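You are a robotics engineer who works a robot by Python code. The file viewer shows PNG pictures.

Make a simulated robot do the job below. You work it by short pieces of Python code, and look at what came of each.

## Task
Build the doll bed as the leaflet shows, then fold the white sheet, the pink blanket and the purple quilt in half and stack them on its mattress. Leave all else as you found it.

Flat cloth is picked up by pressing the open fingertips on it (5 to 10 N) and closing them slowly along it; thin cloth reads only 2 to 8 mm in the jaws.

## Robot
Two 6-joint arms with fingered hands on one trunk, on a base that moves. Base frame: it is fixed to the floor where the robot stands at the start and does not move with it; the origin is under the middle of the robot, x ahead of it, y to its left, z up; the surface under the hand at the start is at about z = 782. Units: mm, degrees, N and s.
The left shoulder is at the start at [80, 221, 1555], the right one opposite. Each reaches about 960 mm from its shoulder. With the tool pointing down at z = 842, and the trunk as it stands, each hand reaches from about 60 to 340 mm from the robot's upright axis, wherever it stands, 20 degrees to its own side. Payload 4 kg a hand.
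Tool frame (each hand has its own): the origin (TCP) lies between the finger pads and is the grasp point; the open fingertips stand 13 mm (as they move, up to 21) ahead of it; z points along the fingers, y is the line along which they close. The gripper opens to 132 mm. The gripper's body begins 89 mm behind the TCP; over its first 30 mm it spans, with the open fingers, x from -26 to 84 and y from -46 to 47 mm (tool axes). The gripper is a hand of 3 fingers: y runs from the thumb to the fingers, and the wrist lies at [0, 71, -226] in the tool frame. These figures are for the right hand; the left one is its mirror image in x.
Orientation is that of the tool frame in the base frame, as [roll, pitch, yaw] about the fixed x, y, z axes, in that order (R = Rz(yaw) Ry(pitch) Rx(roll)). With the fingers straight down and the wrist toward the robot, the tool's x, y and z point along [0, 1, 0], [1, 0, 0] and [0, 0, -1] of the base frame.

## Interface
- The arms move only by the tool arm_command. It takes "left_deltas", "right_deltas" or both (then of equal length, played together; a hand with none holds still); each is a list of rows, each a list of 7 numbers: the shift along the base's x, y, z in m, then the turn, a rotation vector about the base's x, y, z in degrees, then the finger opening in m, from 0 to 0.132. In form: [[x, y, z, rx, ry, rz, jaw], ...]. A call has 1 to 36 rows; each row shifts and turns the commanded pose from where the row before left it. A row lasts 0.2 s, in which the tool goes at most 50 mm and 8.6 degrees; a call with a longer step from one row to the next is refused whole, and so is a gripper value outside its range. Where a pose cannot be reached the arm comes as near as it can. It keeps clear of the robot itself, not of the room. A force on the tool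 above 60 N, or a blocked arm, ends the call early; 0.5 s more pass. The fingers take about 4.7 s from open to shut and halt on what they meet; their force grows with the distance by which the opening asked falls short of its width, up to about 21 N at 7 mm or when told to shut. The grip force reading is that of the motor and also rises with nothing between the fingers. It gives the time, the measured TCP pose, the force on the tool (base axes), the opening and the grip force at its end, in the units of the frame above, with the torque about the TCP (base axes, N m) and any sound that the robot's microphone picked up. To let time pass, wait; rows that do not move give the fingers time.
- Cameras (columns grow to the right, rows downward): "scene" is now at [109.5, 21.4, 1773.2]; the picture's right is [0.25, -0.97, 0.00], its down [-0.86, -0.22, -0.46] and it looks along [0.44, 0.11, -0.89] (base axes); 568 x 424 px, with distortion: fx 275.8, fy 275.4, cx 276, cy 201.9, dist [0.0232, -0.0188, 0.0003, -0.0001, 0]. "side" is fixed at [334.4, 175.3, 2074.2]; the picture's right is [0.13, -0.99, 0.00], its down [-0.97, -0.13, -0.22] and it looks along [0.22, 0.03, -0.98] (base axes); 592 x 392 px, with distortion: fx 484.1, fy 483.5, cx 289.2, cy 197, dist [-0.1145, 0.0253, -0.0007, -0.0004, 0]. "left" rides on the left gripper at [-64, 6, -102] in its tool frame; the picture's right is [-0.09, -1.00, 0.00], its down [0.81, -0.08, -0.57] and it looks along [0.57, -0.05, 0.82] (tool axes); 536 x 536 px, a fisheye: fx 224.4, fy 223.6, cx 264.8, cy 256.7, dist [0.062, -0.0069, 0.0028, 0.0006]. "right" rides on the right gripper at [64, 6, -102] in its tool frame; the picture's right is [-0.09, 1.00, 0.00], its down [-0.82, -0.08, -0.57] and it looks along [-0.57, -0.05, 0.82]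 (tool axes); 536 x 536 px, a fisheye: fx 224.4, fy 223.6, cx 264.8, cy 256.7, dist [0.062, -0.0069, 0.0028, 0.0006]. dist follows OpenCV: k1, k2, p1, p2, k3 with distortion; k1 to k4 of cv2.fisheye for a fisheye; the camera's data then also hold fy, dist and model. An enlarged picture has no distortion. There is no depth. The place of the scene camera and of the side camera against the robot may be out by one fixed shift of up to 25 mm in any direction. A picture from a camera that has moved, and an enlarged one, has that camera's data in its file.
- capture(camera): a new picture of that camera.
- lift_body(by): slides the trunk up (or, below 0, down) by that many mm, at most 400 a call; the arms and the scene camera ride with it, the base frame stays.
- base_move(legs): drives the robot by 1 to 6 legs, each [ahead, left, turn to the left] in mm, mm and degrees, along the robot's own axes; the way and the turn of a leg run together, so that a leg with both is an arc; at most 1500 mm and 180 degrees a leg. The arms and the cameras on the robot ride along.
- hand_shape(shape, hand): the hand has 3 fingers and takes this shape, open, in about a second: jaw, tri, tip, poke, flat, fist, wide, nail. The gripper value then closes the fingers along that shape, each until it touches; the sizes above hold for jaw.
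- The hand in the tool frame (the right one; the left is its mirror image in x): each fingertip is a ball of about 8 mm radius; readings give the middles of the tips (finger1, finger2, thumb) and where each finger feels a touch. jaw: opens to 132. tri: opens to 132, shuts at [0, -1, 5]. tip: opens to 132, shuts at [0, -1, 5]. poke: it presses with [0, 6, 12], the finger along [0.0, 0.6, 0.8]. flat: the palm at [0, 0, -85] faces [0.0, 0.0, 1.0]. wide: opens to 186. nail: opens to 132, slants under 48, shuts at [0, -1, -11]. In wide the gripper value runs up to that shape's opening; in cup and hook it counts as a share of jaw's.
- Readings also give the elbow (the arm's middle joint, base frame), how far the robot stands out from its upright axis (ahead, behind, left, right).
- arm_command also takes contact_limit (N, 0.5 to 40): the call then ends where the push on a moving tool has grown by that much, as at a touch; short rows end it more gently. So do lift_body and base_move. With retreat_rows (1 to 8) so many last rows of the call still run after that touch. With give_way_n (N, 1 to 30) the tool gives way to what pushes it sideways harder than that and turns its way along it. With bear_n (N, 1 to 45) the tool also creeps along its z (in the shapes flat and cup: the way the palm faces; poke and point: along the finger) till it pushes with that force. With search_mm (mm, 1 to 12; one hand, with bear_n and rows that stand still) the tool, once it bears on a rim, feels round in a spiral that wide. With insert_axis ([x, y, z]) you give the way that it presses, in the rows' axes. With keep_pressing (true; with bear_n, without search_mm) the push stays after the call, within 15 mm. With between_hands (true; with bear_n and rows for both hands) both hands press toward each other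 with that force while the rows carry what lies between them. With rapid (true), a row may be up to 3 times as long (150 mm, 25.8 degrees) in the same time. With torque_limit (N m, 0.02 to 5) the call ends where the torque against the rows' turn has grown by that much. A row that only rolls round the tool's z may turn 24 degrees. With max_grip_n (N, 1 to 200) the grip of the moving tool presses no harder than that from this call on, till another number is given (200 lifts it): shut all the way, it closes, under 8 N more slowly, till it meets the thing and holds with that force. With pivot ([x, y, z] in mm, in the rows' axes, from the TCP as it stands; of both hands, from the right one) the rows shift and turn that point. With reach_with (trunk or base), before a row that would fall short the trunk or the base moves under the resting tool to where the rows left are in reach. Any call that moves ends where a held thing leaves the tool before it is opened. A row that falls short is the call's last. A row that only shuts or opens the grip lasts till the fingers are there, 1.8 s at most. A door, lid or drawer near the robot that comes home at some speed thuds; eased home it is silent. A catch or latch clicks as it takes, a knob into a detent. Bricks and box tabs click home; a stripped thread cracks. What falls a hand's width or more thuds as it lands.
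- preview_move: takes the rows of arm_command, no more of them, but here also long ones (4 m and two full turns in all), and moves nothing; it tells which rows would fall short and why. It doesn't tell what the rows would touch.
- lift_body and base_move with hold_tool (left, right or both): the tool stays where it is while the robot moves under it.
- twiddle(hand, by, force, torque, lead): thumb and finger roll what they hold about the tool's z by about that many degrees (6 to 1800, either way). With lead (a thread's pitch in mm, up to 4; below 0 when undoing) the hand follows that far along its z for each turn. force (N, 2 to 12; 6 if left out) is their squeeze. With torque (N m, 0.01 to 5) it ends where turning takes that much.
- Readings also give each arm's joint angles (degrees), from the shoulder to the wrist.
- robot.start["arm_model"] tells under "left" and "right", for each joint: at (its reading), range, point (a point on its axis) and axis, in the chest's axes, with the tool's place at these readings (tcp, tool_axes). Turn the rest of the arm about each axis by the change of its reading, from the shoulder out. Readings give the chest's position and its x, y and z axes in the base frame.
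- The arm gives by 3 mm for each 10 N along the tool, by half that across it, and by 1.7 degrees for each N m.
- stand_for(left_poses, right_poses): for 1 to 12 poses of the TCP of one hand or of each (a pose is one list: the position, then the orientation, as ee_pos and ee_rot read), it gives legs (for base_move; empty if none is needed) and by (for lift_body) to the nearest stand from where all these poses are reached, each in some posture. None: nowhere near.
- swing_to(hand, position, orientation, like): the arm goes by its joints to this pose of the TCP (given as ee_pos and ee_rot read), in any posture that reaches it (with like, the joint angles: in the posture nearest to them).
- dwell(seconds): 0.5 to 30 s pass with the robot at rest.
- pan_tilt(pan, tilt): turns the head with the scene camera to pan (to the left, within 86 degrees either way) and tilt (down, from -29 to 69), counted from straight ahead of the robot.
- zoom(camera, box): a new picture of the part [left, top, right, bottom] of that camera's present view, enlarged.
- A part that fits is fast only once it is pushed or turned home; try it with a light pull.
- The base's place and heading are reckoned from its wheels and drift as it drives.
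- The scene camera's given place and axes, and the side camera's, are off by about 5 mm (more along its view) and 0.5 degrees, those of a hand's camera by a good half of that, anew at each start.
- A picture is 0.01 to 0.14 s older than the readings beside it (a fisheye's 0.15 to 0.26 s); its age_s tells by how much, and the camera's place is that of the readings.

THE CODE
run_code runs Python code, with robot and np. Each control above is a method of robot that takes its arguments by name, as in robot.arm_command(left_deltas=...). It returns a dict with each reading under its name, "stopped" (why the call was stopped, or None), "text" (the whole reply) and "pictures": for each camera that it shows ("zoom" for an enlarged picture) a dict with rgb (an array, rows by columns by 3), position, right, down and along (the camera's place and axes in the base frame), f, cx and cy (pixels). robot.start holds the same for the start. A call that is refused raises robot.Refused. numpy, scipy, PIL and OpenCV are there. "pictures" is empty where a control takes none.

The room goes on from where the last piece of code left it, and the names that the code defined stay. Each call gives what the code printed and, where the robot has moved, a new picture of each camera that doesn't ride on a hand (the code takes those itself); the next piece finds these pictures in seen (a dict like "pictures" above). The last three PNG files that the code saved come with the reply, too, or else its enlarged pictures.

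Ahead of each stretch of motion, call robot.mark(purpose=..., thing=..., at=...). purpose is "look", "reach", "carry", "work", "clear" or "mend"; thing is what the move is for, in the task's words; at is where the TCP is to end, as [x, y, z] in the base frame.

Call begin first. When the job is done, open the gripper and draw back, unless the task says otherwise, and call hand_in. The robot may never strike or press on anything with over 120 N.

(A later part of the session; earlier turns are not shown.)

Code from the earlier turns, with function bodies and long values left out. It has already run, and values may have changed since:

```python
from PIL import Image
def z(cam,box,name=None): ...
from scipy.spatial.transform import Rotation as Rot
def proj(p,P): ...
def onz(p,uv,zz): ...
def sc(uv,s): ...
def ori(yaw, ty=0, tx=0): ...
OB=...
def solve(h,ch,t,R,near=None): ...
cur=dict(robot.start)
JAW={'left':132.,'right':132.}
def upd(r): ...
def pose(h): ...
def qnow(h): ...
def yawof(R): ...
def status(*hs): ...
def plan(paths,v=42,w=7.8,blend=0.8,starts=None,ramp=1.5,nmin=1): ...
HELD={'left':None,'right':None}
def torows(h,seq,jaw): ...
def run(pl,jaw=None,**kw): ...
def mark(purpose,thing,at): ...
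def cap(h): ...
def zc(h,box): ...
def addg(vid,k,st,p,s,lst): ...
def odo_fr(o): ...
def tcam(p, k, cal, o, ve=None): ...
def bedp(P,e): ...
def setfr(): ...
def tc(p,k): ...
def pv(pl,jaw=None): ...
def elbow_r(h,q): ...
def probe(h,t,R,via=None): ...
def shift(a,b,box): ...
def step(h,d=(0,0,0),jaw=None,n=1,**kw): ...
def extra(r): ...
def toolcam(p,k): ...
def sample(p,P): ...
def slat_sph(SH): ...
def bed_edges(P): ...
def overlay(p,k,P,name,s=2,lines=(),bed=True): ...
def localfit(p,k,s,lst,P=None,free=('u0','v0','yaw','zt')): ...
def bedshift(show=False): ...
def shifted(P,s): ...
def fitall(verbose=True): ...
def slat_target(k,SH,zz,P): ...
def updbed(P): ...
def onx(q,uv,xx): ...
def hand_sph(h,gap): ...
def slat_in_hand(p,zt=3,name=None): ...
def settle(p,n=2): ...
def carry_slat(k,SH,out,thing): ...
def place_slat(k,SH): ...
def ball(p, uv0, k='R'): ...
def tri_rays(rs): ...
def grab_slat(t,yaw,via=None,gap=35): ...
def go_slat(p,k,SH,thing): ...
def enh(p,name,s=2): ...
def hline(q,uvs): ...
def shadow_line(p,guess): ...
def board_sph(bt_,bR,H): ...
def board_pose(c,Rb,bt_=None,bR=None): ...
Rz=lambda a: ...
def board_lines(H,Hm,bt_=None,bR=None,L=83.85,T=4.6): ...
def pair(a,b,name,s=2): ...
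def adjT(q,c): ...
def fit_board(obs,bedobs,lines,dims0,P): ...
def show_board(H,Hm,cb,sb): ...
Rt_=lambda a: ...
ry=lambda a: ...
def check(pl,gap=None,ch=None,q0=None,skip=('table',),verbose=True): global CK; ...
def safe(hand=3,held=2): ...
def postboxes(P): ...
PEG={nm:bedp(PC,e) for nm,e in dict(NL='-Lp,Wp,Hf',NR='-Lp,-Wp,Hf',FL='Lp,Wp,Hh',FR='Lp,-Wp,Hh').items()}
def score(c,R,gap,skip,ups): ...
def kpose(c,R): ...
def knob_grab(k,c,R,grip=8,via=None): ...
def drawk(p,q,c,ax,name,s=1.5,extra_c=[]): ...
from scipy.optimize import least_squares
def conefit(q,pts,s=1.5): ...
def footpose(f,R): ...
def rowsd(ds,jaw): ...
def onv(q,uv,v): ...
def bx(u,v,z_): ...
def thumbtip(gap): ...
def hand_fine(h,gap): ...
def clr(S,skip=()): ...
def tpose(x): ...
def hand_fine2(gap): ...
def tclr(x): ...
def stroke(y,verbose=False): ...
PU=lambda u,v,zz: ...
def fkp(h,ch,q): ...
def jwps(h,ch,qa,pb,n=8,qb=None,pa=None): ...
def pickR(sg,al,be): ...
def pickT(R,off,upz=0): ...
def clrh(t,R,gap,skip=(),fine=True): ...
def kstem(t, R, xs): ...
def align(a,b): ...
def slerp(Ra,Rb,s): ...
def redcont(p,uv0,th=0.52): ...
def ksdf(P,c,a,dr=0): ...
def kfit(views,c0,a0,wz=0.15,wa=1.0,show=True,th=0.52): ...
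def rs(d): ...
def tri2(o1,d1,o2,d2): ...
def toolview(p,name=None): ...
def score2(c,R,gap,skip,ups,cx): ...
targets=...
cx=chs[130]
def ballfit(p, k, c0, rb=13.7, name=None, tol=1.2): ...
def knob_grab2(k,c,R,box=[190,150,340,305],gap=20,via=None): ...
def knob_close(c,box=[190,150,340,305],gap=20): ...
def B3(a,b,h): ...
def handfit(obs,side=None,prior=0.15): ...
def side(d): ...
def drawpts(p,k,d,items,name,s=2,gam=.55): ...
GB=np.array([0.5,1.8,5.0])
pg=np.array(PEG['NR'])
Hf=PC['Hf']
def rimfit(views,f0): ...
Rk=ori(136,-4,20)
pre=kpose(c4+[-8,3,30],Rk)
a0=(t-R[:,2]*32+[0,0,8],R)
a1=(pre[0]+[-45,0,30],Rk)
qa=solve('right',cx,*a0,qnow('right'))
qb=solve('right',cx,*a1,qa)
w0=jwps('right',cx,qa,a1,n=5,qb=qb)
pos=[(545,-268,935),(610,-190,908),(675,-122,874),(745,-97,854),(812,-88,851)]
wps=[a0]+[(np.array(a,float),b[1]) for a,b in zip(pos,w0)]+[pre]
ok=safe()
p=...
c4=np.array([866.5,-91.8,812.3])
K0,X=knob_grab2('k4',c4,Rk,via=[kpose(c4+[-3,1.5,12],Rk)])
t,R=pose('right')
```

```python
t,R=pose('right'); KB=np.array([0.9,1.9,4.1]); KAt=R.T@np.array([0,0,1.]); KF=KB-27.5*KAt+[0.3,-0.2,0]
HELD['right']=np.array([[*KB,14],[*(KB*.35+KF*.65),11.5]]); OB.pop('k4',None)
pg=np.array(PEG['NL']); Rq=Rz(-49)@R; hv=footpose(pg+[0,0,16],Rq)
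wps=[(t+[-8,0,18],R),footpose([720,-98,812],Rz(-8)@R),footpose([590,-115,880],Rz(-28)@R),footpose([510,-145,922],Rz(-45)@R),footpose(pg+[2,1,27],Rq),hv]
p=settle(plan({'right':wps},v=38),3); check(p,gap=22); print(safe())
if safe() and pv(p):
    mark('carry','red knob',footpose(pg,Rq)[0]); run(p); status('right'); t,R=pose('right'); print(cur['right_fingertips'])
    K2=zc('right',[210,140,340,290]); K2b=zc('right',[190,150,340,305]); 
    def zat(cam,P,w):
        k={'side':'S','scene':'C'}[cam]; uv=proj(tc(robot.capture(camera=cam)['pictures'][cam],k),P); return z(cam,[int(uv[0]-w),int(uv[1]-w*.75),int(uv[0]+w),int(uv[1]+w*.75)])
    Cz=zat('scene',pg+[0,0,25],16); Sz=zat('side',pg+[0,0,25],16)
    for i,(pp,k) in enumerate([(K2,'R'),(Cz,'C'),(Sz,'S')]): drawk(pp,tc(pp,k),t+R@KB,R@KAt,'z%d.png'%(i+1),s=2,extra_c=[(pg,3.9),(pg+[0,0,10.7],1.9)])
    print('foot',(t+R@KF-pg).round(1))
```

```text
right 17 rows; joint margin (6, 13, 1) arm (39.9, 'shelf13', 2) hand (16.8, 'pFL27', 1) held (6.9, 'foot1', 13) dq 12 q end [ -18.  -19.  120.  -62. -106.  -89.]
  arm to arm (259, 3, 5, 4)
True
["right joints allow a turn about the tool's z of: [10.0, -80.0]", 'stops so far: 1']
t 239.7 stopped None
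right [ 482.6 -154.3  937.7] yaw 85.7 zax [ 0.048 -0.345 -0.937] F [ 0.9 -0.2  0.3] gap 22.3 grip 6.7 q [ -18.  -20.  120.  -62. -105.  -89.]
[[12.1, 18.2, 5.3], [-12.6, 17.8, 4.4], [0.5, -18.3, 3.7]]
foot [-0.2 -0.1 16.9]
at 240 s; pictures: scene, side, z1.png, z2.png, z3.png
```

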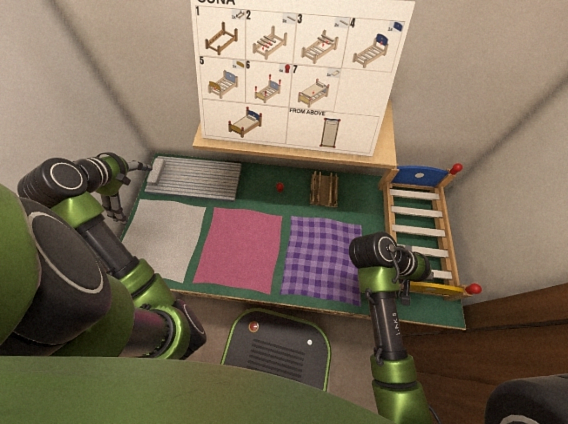

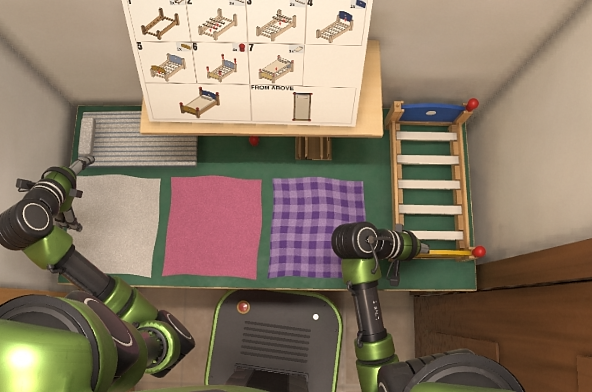

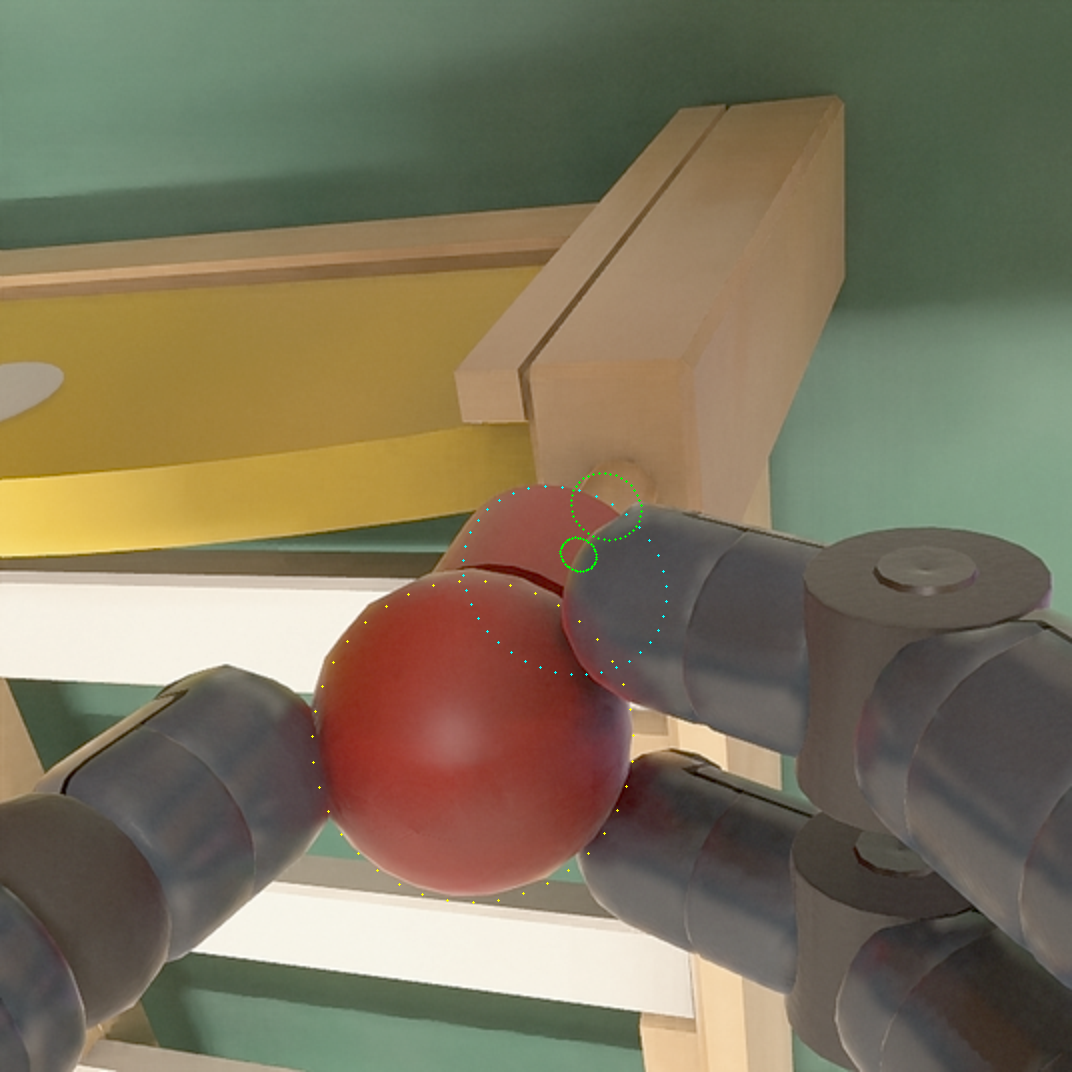

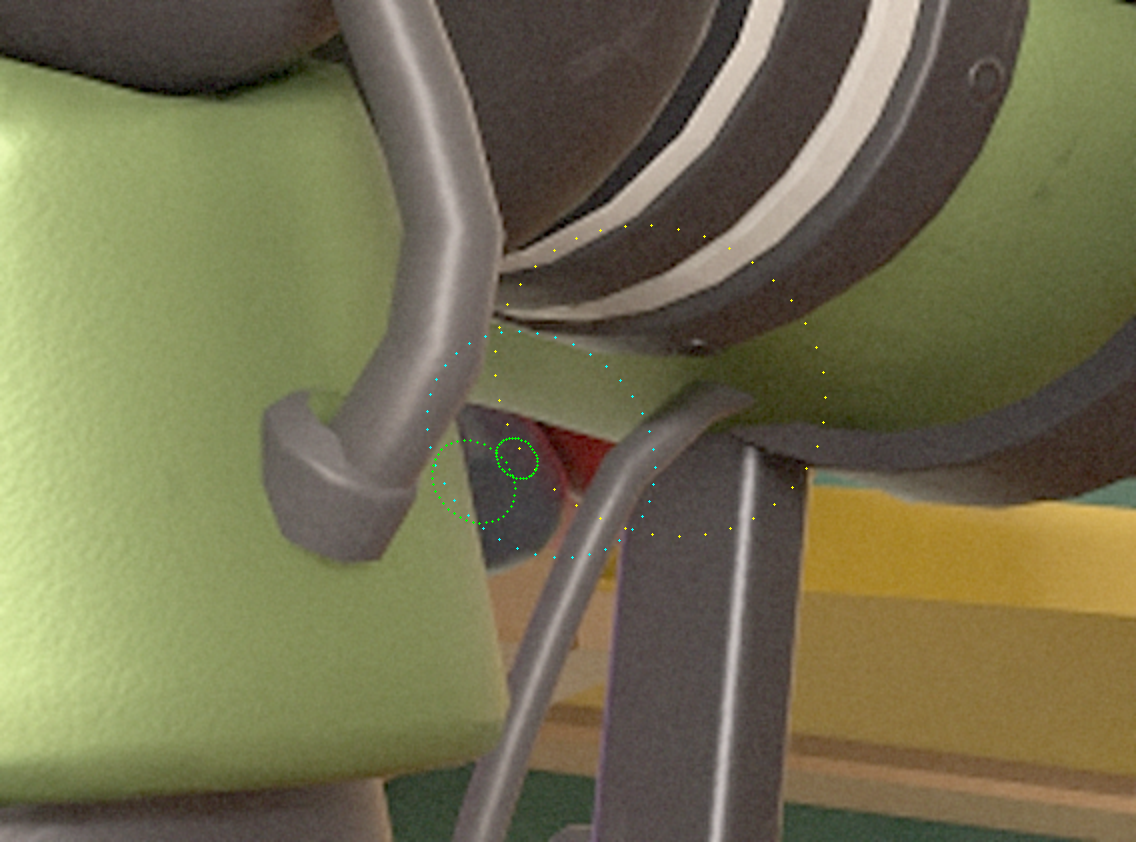

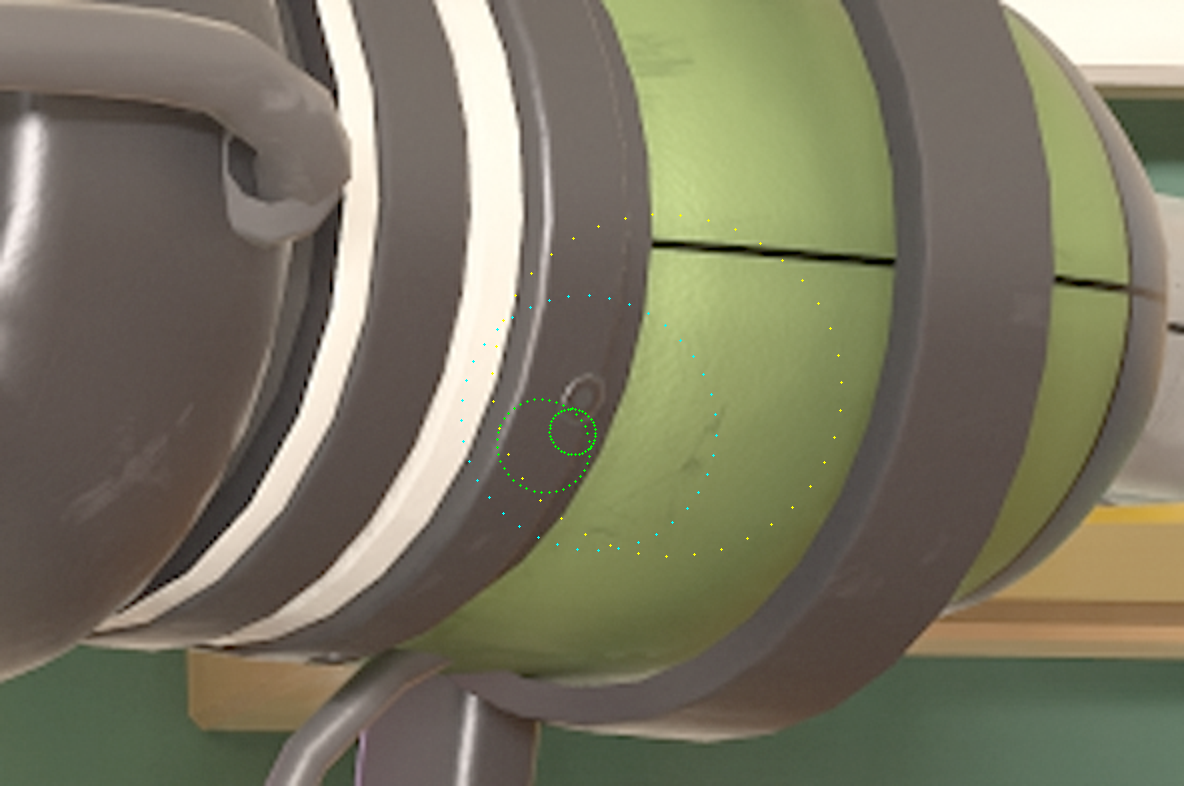

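```python
obs=[(K2,2,B3(a_,b_,h_),uv) for a_,b_,h_,uv in [(-200.87,78.76,Hf,(455,373)),(-200.87,85.84,Hf,(519,370)),(-195.23,78.76,Hf,(462,423)),(-195.23,85.84,Hf,(524,422))]]+[(K2,2,pg,(617,493))]
d1=handfit(obs)
W1=zc('right',[20,160,130,270]); drawpts(W1,'R',d1,[([B3(a_,b_,Hf) for a_ in (-200.87,-195.23,-178.29,-172.66) for b_ in (-78.76,-85.84)],(0,0,255))],'z1.png')
W2=zc('right',[230,260,340,400]); drawpts(W2,'R',d1,[([B3(a_+k*68.286,b_,55.43) for k in range(-2,2) for a_ in (15.18,53.1) for b_ in (72.71,85.59)],(0,0,255))],'z2.png')
drawpts(K2,'R',d1,[([o[2] for o in obs]+[B3(-200.87,78.76,0),B3(-200.87,85.84,0)],(0,0,255)),(pg,3.9,(0,255,0))],'z3.png')
```

```text
delta [ 0.28 -0.58  2.61] [-0.  -0.  -0.2  0.   0.2 -0.   0.1 -0.1  0.   0.1  0.  -0.   0.1]
at 240 s; pictures: z1.png, z2.png, z3.png
```

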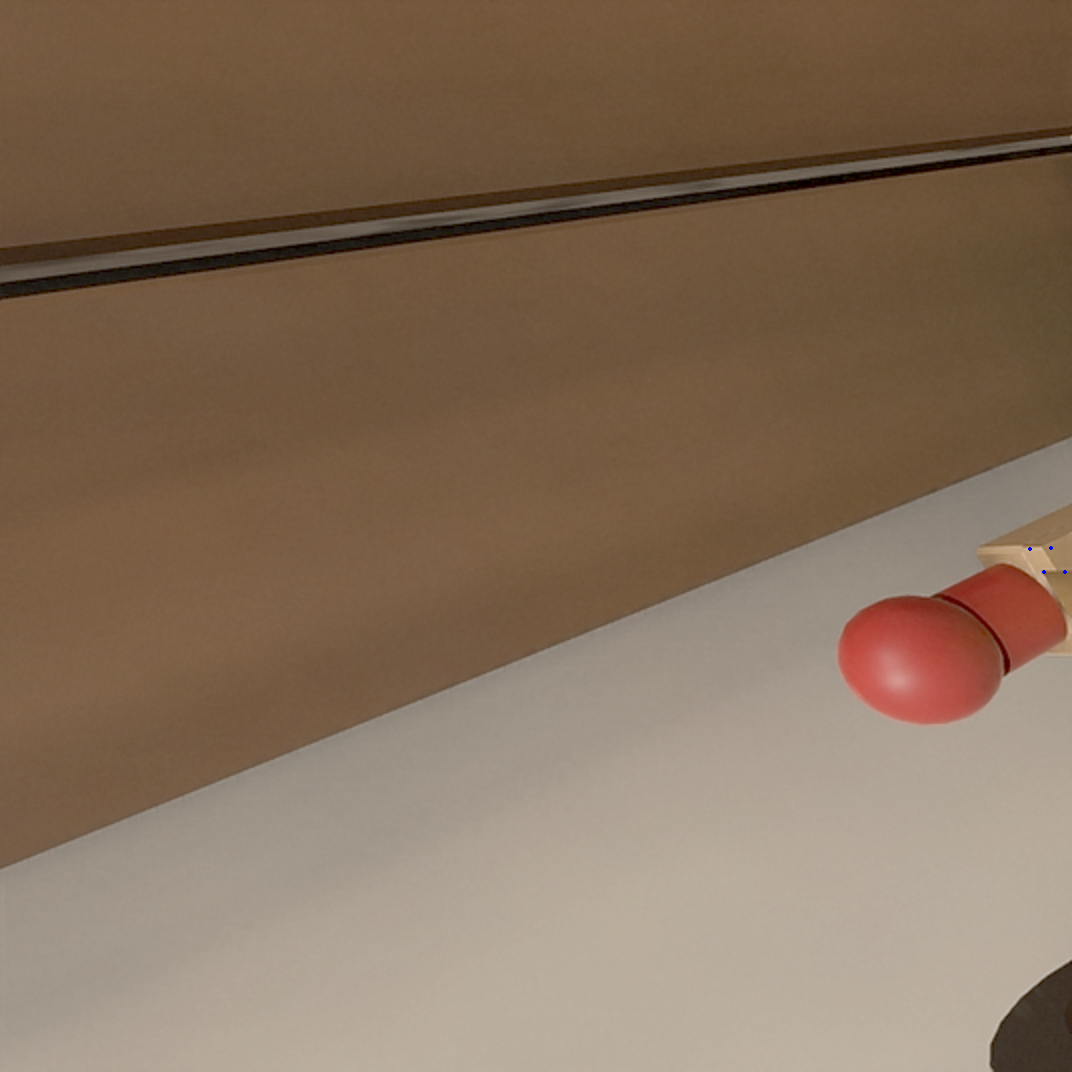

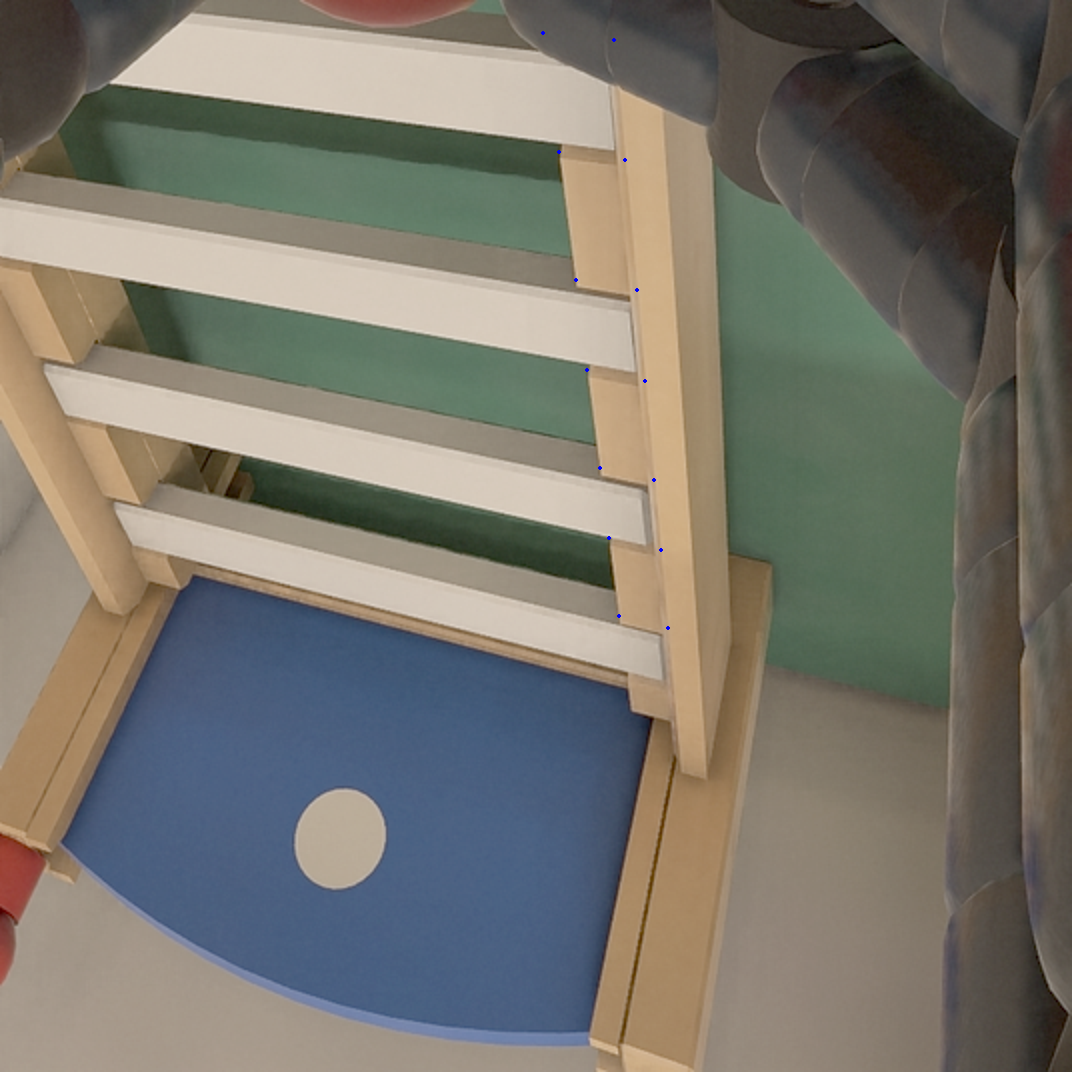

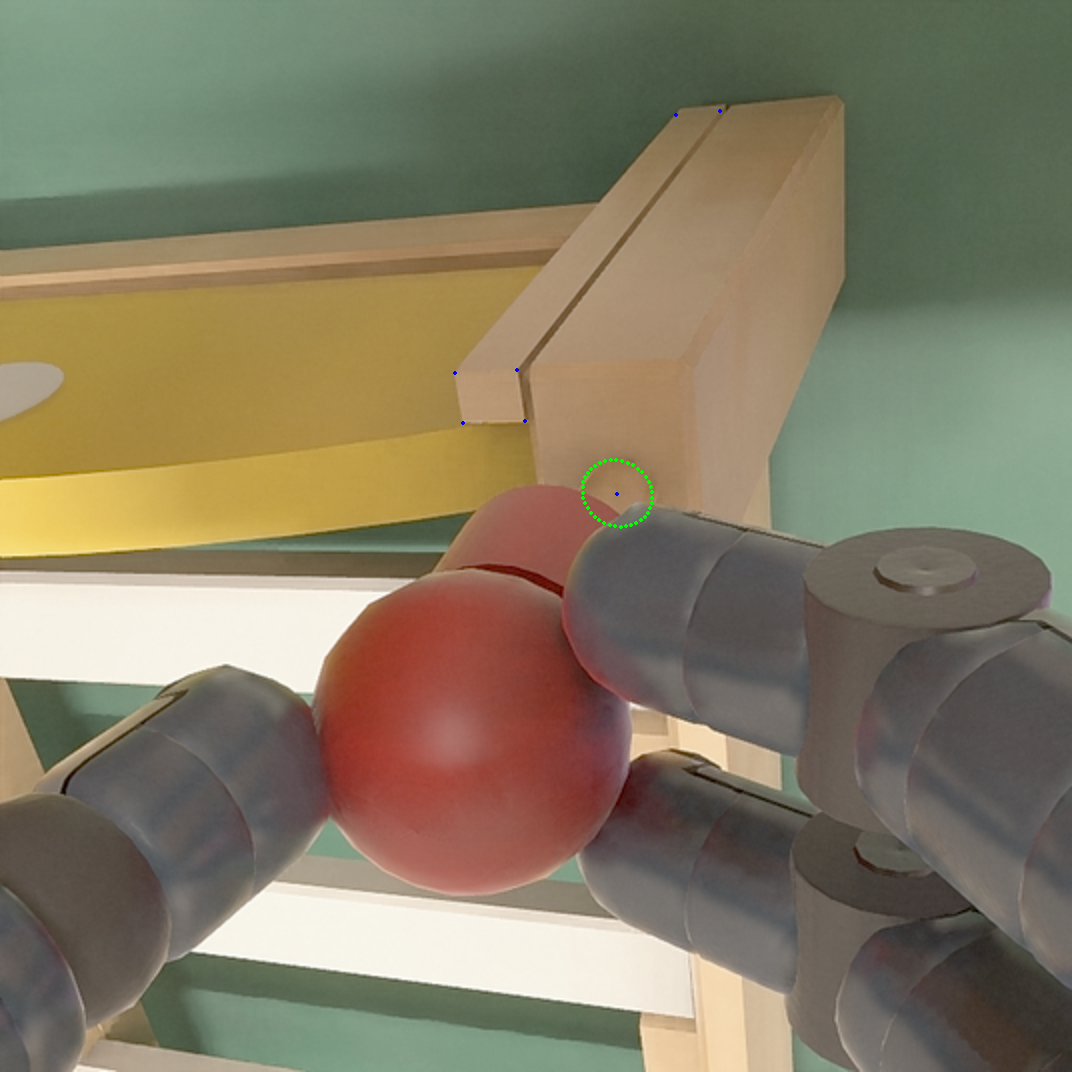

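```python
def handfit6(obs,srot=0.25):
    qs_=[(tc(p_,'R'),P,np.array(sc(uv,s))) for p_,s,P,uv in obs]; tt=pose('right')[0]
    def mod(q,x):
        Rr=Rot.from_rotvec(x[3:],degrees=True).as_matrix(); qq=dict(q); qq['position']=tt+Rr@(q['position']-tt)+x[:3]
        for a in ('right','down','along'): qq[a]=Rr@q[a]
        return qq
    def rs(x): return np.concatenate([(proj(mod(q,x),P)-uv)/q['f']*np.linalg.norm(P-q['position'])/0.35 for q,P,uv in qs_]+[x[:3]*0.2,x[3:]/srot])
    r=least_squares(rs,np.zeros(6),loss='soft_l1'); print('delta',r.x.round(2),(r.fun[:-6]*0.35).round(1)); return r.x,mod
obs2=obs+[(K2,2,B3(-200.87,78.76,0),(680,109)),(K2,2,B3(-200.87,85.84,0),(724,105))]+[(W1,2,B3(a_,b_,Hf),uv) for a_,b_,uv in [(-200.87,-85.84,(1021,546)),(-200.87,-78.76,(1042,546)),(-195.23,-78.76,(1056,571))]]+[(W2,2,B3(53.1-68.286,72.71,55.43),(577,286)),(W2,2,B3(53.1,72.71,55.43),(602,473)),(W2,2,B3(53.1+68.286,72.71,55.43),(621,622)),(W2,2,B3(172.66,78.76,134.6),(590,1042)),(W2,2,B3(172.66,88.7,66.87),(681,772)),(W2,2,B3(172.66,95.9,66.87),(707,779))]
x6,mod=handfit6(obs2); d1=handfit(obs2)
o,n,a0_,ni=ballfit(K2b,'R',t+R@KB); X=o+n*(np.linalg.norm(t+R@KB-o)); print('ball tool',(R.T@(X-t)).round(1),(R.T@(o+n*13.72/np.sin(a0_)-t)).round(1))
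print('foot',(t+R@KF+x6[:3]-pg).round(1),(t+R@KF+d1-pg).round(1))
qq=mod(tc(K2,'R'),x6); zf=(t+R@KF+x6[:3])[2]; P=np.array([onz(qq,sc(u,2),zf) for u in [(470,518),(490,500),(515,489),(545,484),(580,490),(605,503),(620,515)]])
r=least_squares(lambda x:np.linalg.norm(P[:,:2]-x,axis=1)-10.4,pg[:2]); print('rim centre rel peg',(r.x-pg[:2]).round(1),r.fun.round(2))
```

```text
delta [ 1.48 -1.57 -0.03 -0.1  -0.03  0.04] [-0.1 -0.3 -0.2 -0.2  0.1 -0.1  0.1 -0.2  0.3  0.1 -0.1  0.2  0.1  0.1
 -0.1  0.3 -0.1  0.1  0.1 -0.2  0.1  0.1 -0.1  0.6 -0.1  0.4 -0.3 -1.
  0.1 -0.1  0.3  0. ]
delta [ 1.51 -1.58  0.23] [-0.1 -0.4 -0.2 -0.3  0.1 -0.2  0.1 -0.3  0.3  0.  -0.4  0.2 -0.2  0.1
 -0.1  0.5 -0.1  0.2  0.1 -0.1  0.   0.  -0.1  0.5 -0.   0.4 -0.  -0.9
  0.3 -0.1  0.4 -0.   0.1 -0.1  0. ]
ball tool [1.5 1.6 4.4] [1.5 1.6 4.4]
foot [ 1.2 -1.7 16.9] [ 1.3 -1.7 17.2]
rim centre rel peg [ 1.1 -2.3] [ 0.07 -0.04 -0.1   0.03  0.09  0.01 -0.05]
at 240 s; pictures: none, as the robot has not moved
```

```python
mark('work','red knob',footpose(pg,Rq)[0]); t0,_=pose('right')
r=upd(robot.arm_command(right_deltas=rowsd([(-0.6,1,-2),(-0.6,1,-2)]+[(0,0,0)]*3,20))); t,R=pose('right'); print('moved',(t-t0).round(1),cur['right_grasp_force'])
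K2z=zc('right',[235,160,315,250]); ck=[o[2] for o in obs]
drawpts(K2z,'R',d1,[(ck,(0,0,255)),(pg+[0,0,13.1],10.4,(0,255,255))],'z1.png')
```

```text
moved [-1.4  1.9 -4.3] 6.5
at 241 s; pictures: scene, side, z1.png
```

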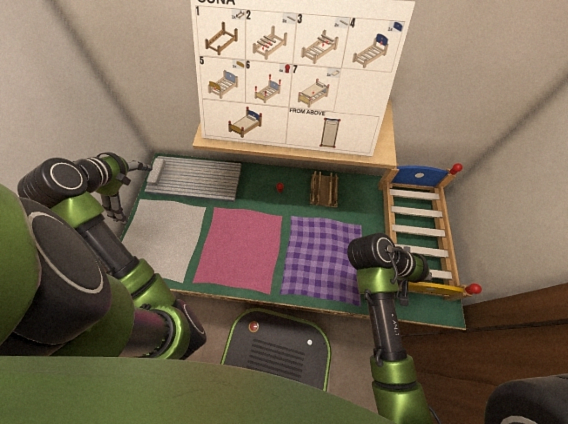

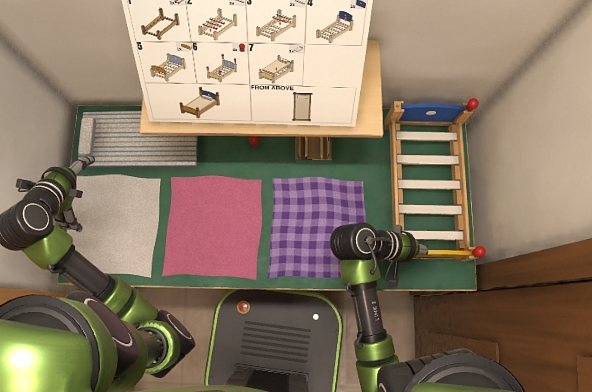

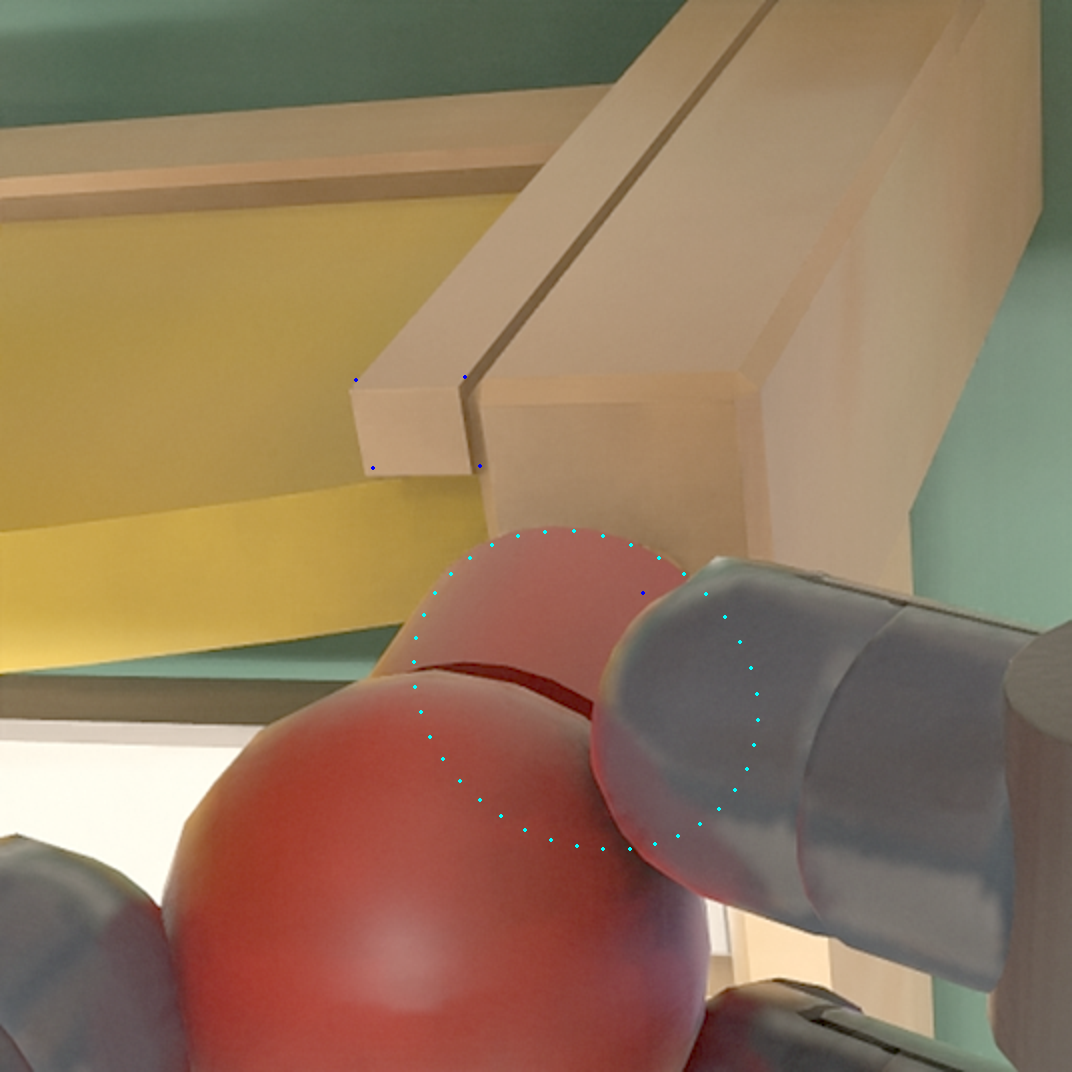

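```python
t0,_=pose('right')
r=upd(robot.arm_command(right_deltas=rowsd([(0.3,-0.2,-0.7),(0.2,-0.1,-0.7)]+[(0,0,-0.9)]*5+[(0,0,-1.5)]*4+[(0,0,0)]*2,20),contact_limit=3)); status('right'); print(extra(r)[2:])
t,R=pose('right'); print('moved',(t-t0).round(1))
K2z=zc('right',[235,160,315,250]); drawpts(K2z,'R',d1,[(ck,(0,0,255)),(pg,10.4,(0,255,255))],'z1.png')
OB['kNL']=bx((pg[0]-14,pg[0]+14),(pg[1]-14,pg[1]+14),(889,931)); HELD['right']=None
L_=[]
for ty in (-32,-28,-24,-20):
    for tx in (-5,0,5,10):
        a=max((score2(targets['k2'][0],ori(y,ty,tx),35,('table','k2'),(0,25),cx)[0],y) for y in range(130,191,6))
        f_=max((score2(targets['FL'][0],ori(y,ty,tx),35,('table',),(0,25),cx)[0],y) for y in range(120,171,6))
        L_.append((round(min(a[0],f_[0])),ty,tx,np.round(a),np.round(f_)))
for x in sorted(L_,key=lambda x:-x[0])[:8]: print(x)
```

```text
t 245.0 stopped stopped in row 13 (right hand): the force on the tool changed by as much as was asked; the commanded pose now lies on the row's line, as far along as the tool got
right [ 481.8 -152.9  921.6] yaw 85.8 zax [ 0.049 -0.343 -0.938] F [1.  0.6 1.8] gap 22.3 grip 6.4 q [ -18.  -20.  118.  -61. -104.  -86.]
['right_touch: [[8.2, 13.0, 6.0], [-8.0, 13.6, 5.4], [0.2, -12.2, 5.2]]', "stopped in row 13 (right hand): the force on the tool changed by as much as was asked; the commanded pose now lies on the row's line, as far along as the tool got"]
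moved [  0.6  -0.5 -11.8]
(26, -28, 0, array([ 26., 160.]), array([ 26., 144.]))
(25, -32, 0, array([ 35., 160.]), array([ 25., 144.]))
(25, -24, 5, array([ 26., 172.]), array([ 25., 150.]))
(24, -32, -5, array([ 30., 154.]), array([ 24., 144.]))
(24, -28, 5, array([ 34., 172.]), array([ 24., 150.]))
(23, -32, 5, array([ 41., 172.]), array([ 23., 150.]))
(23, -20, 10, array([ 31., 184.]), array([ 23., 150.]))
(22, -24, 10, array([ 35., 178.]), array([ 22., 150.]))
at 245 s; pictures: scene, side, z1.png
```

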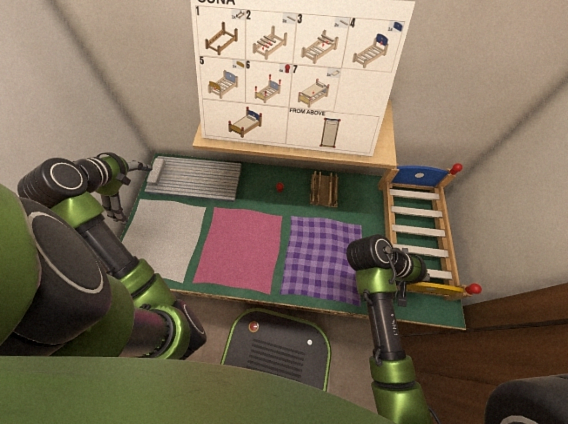

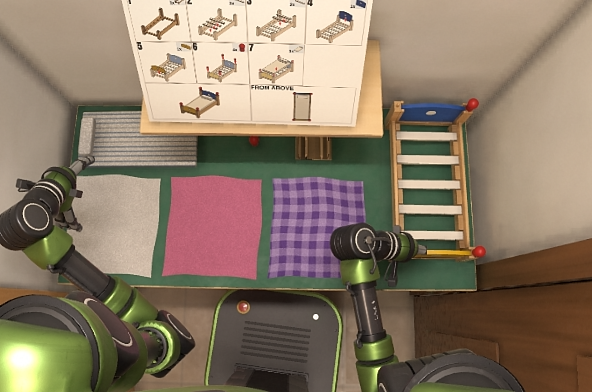

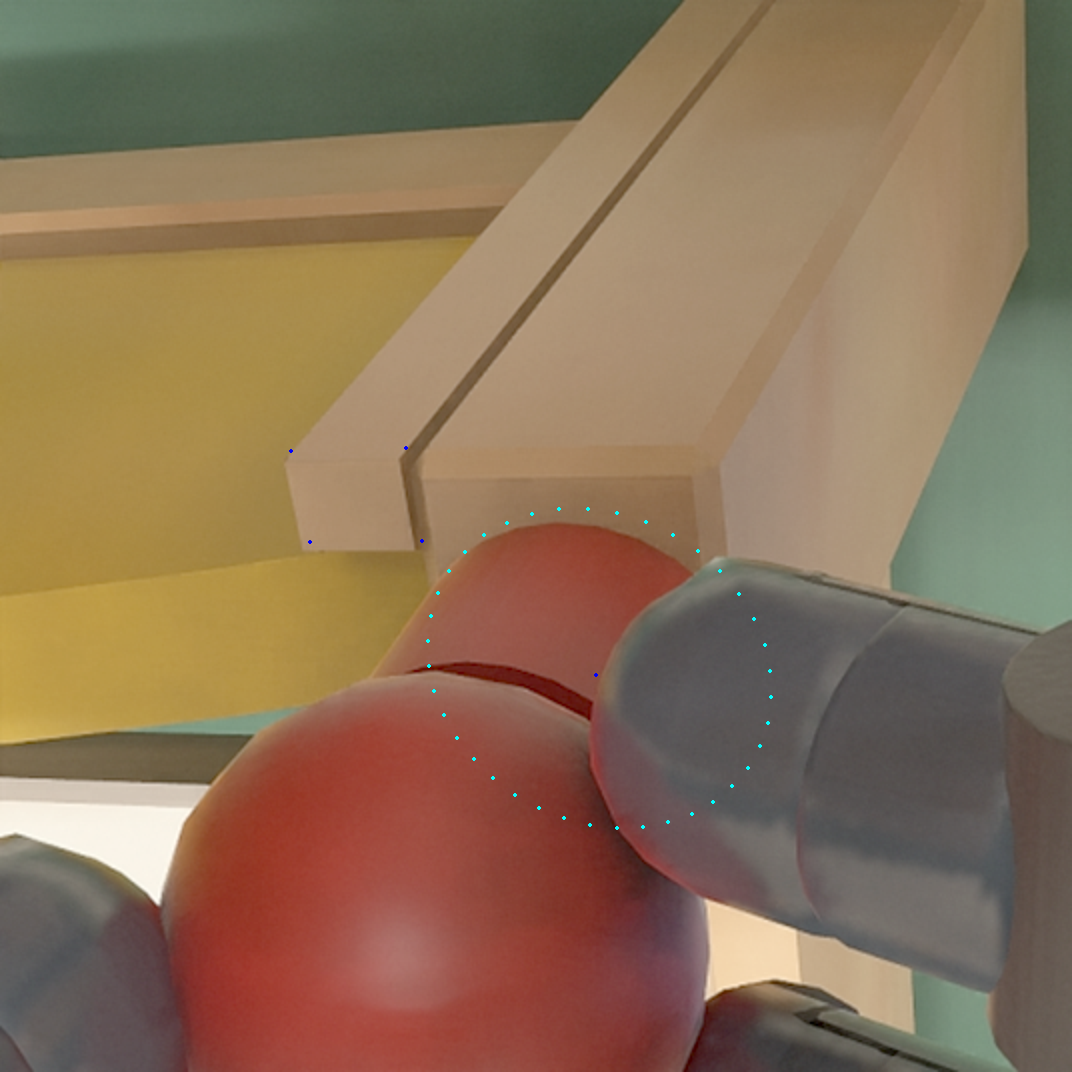

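```python
t,R=pose('right'); Rk=ori(166,-28,3); c2=np.array([796.4,220.7,812.3]); pre=kpose(c2+[-5,-10,28],Rk)
a0=(t-R[:,2]*26+[0,0,8],R)
wps=[a0,(np.array([560,-60,945.]),slerp(R,Rk,.3)),(np.array([660,90,885.]),slerp(R,Rk,.75)),(pre[0]+[-35,-30,10],Rk),pre]
p=settle(plan({'right':wps},w=8.3,v=42),3); check(p,gap=35,skip=('table','kNL')); ok=safe(); print(ok,[round(clrh(a,b,35,[k for k in OB if k!='kNL'])[0]) for a,b in p['right'][:8]])
if ok:
    mark('clear','red knob',a0[0]); r=step('right',jaw=35); status('right')
    p=settle(plan({'right':wps},w=8.3,v=42),3)
    if pv(p,{'right':35}):
        mark('reach','red knob',kpose(c2,Rk)[0]); run(p,jaw={'right':35}); status('right')
        H=zc('right',[190,130,350,300]); o,n,a0_,ni=ballfit(H,'R',c2); X=o+n*(812.3-o[2])/n[2]; print(X.round(1),ni,np.linalg.norm(X-o)*np.sin(a0_),(o+n*13.75/np.sin(a0_)).round(1))
        drawk(H,tc(H,'R'),X,[0,0,1],'z1.png')
        Sz=zat('side',pg+[0,0,20],16); drawk(Sz,tc(Sz,'S'),pg+[0,0,27.5],[0,0,1],'z2.png')
```

```text
right 18 rows; joint margin (6, 0, 1) arm (33.7, 'shelf13', 13) hand (12.2, 'k223', 14) held (999,) dq 10 q end [ -29.   20.   62.  -13.  -33. -125.]
  arm to arm (225, 14, 5, 4)
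True [3, 15, 24, 54, 88, 109, 114, 127]
t 246.2 stopped None
right [ 481.8 -153.   921.1] yaw 85.8 zax [ 0.049 -0.345 -0.937] F [1.  0.6 0.6] gap 35.0 grip 0.0 q [ -18.  -20.  118.  -61. -104.  -86.]
["right joints allow a turn about the tool's z of: [110.0, -20.0]", 'stops so far: 1']
t 249.9 stopped None
right [792.5 208.5 845.4] yaw 164.7 zax [ 0.157  0.446 -0.881] F [-0.2  0.4  0.8] gap 35.3 grip 0.0 q [ -29.   19.   63.  -12.  -34. -126.]
[795.1 218.1 812.3] 90 13.719944393833314 [795.2 218.3 812.1]
at 250 s; pictures: scene, side, z1.png, z2.png
```

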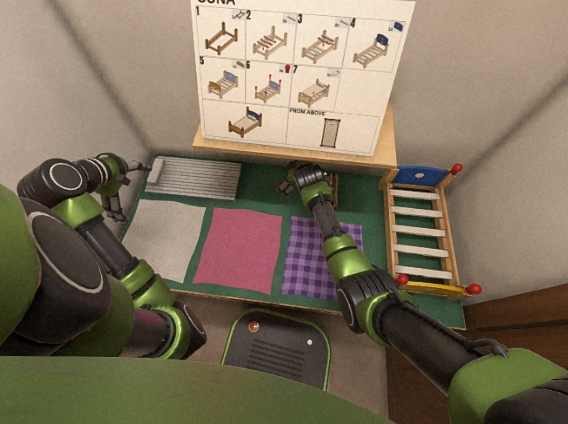

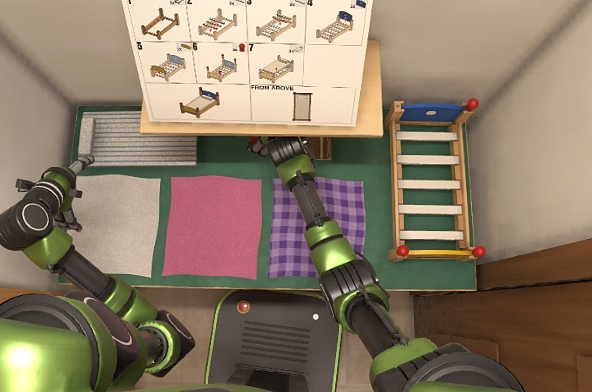

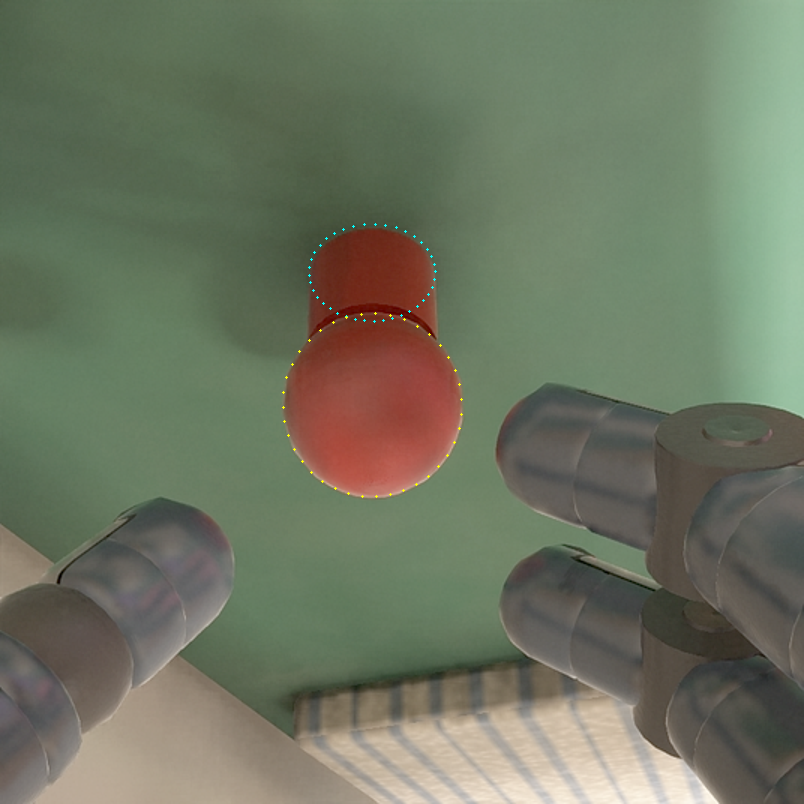

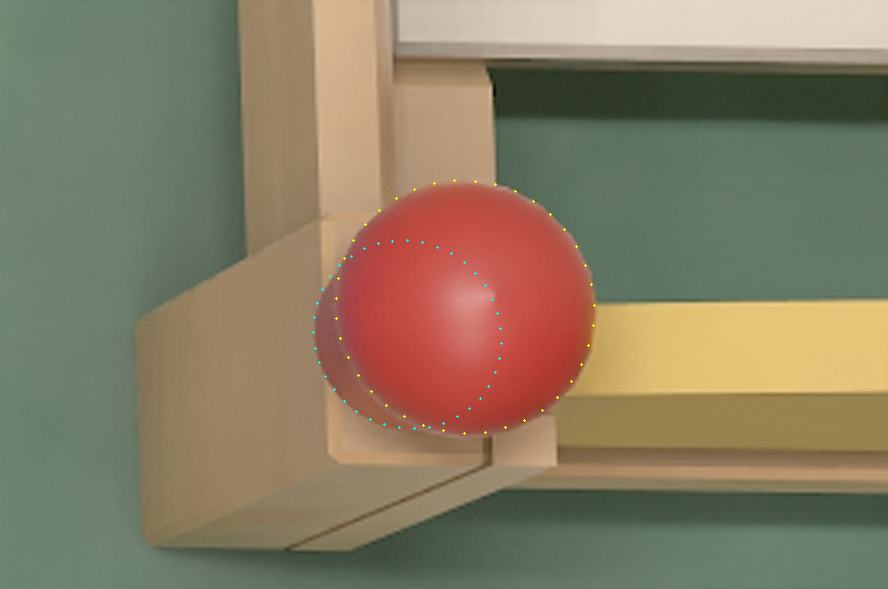

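```python
c2=np.array([795.1,218.2,812.2]); K0,X=knob_grab2('k2',c2,Rk,via=[kpose(c2+[-2,-4,12],Rk)]); t,R=pose('right')
if np.linalg.norm((R.T@(X-t)-GB)*[1,1,.6])<1.6:
    K1,X1=knob_close(X); Image.fromarray(np.hstack([toolview(K0),toolview(K1)])).resize((1400,700),Image.BICUBIC).save('z1.png')
```

```text
right 7 rows; joint margin (46, 0, 1) arm (38.9, 'shelf13', 0) hand (44.9, 'rackB6', 3) held (999,) dq 4 q end [ -30.   23.   52.  -17.  -27. -120.]
  arm to arm (222, 3, 5, 4)
["right joints allow a turn about the tool's z of: [80.0, -10.0]", 'stops so far: 1']
t 251.8 stopped None
right [796.4 215.9 816.7] yaw 164.6 zax [ 0.166  0.445 -0.88 ] F [0.2 0.4 0.9] gap 35.3 grip 0.1 q [ -30.   22.   54.  -16.  -27. -121.]
ball in tool [0.8 2.3 5. ] 90 [794.9 218.  811.8]
t 253.6 stopped None
right [796.3 215.9 816.7] yaw 164.6 zax [ 0.166  0.445 -0.88 ] F [0.3 0.4 0.8] gap 22.6 grip 7.4 q [ -30.   22.   54.  -16.  -27. -121.]
['right_touch: [[8.0, 12.6, 5.9], [-8.2, 13.0, 5.9], [0.5, -12.5, 5.1]]'] [[11.9, 17.7, 5.1], [-11.8, 17.9, 5.0], [0.2, -17.4, 2.9]]
ball in tool [0.2 2.  5.2] 60 [795.3 218.6 812. ]
at 254 s; pictures: scene, side, z1.png
```

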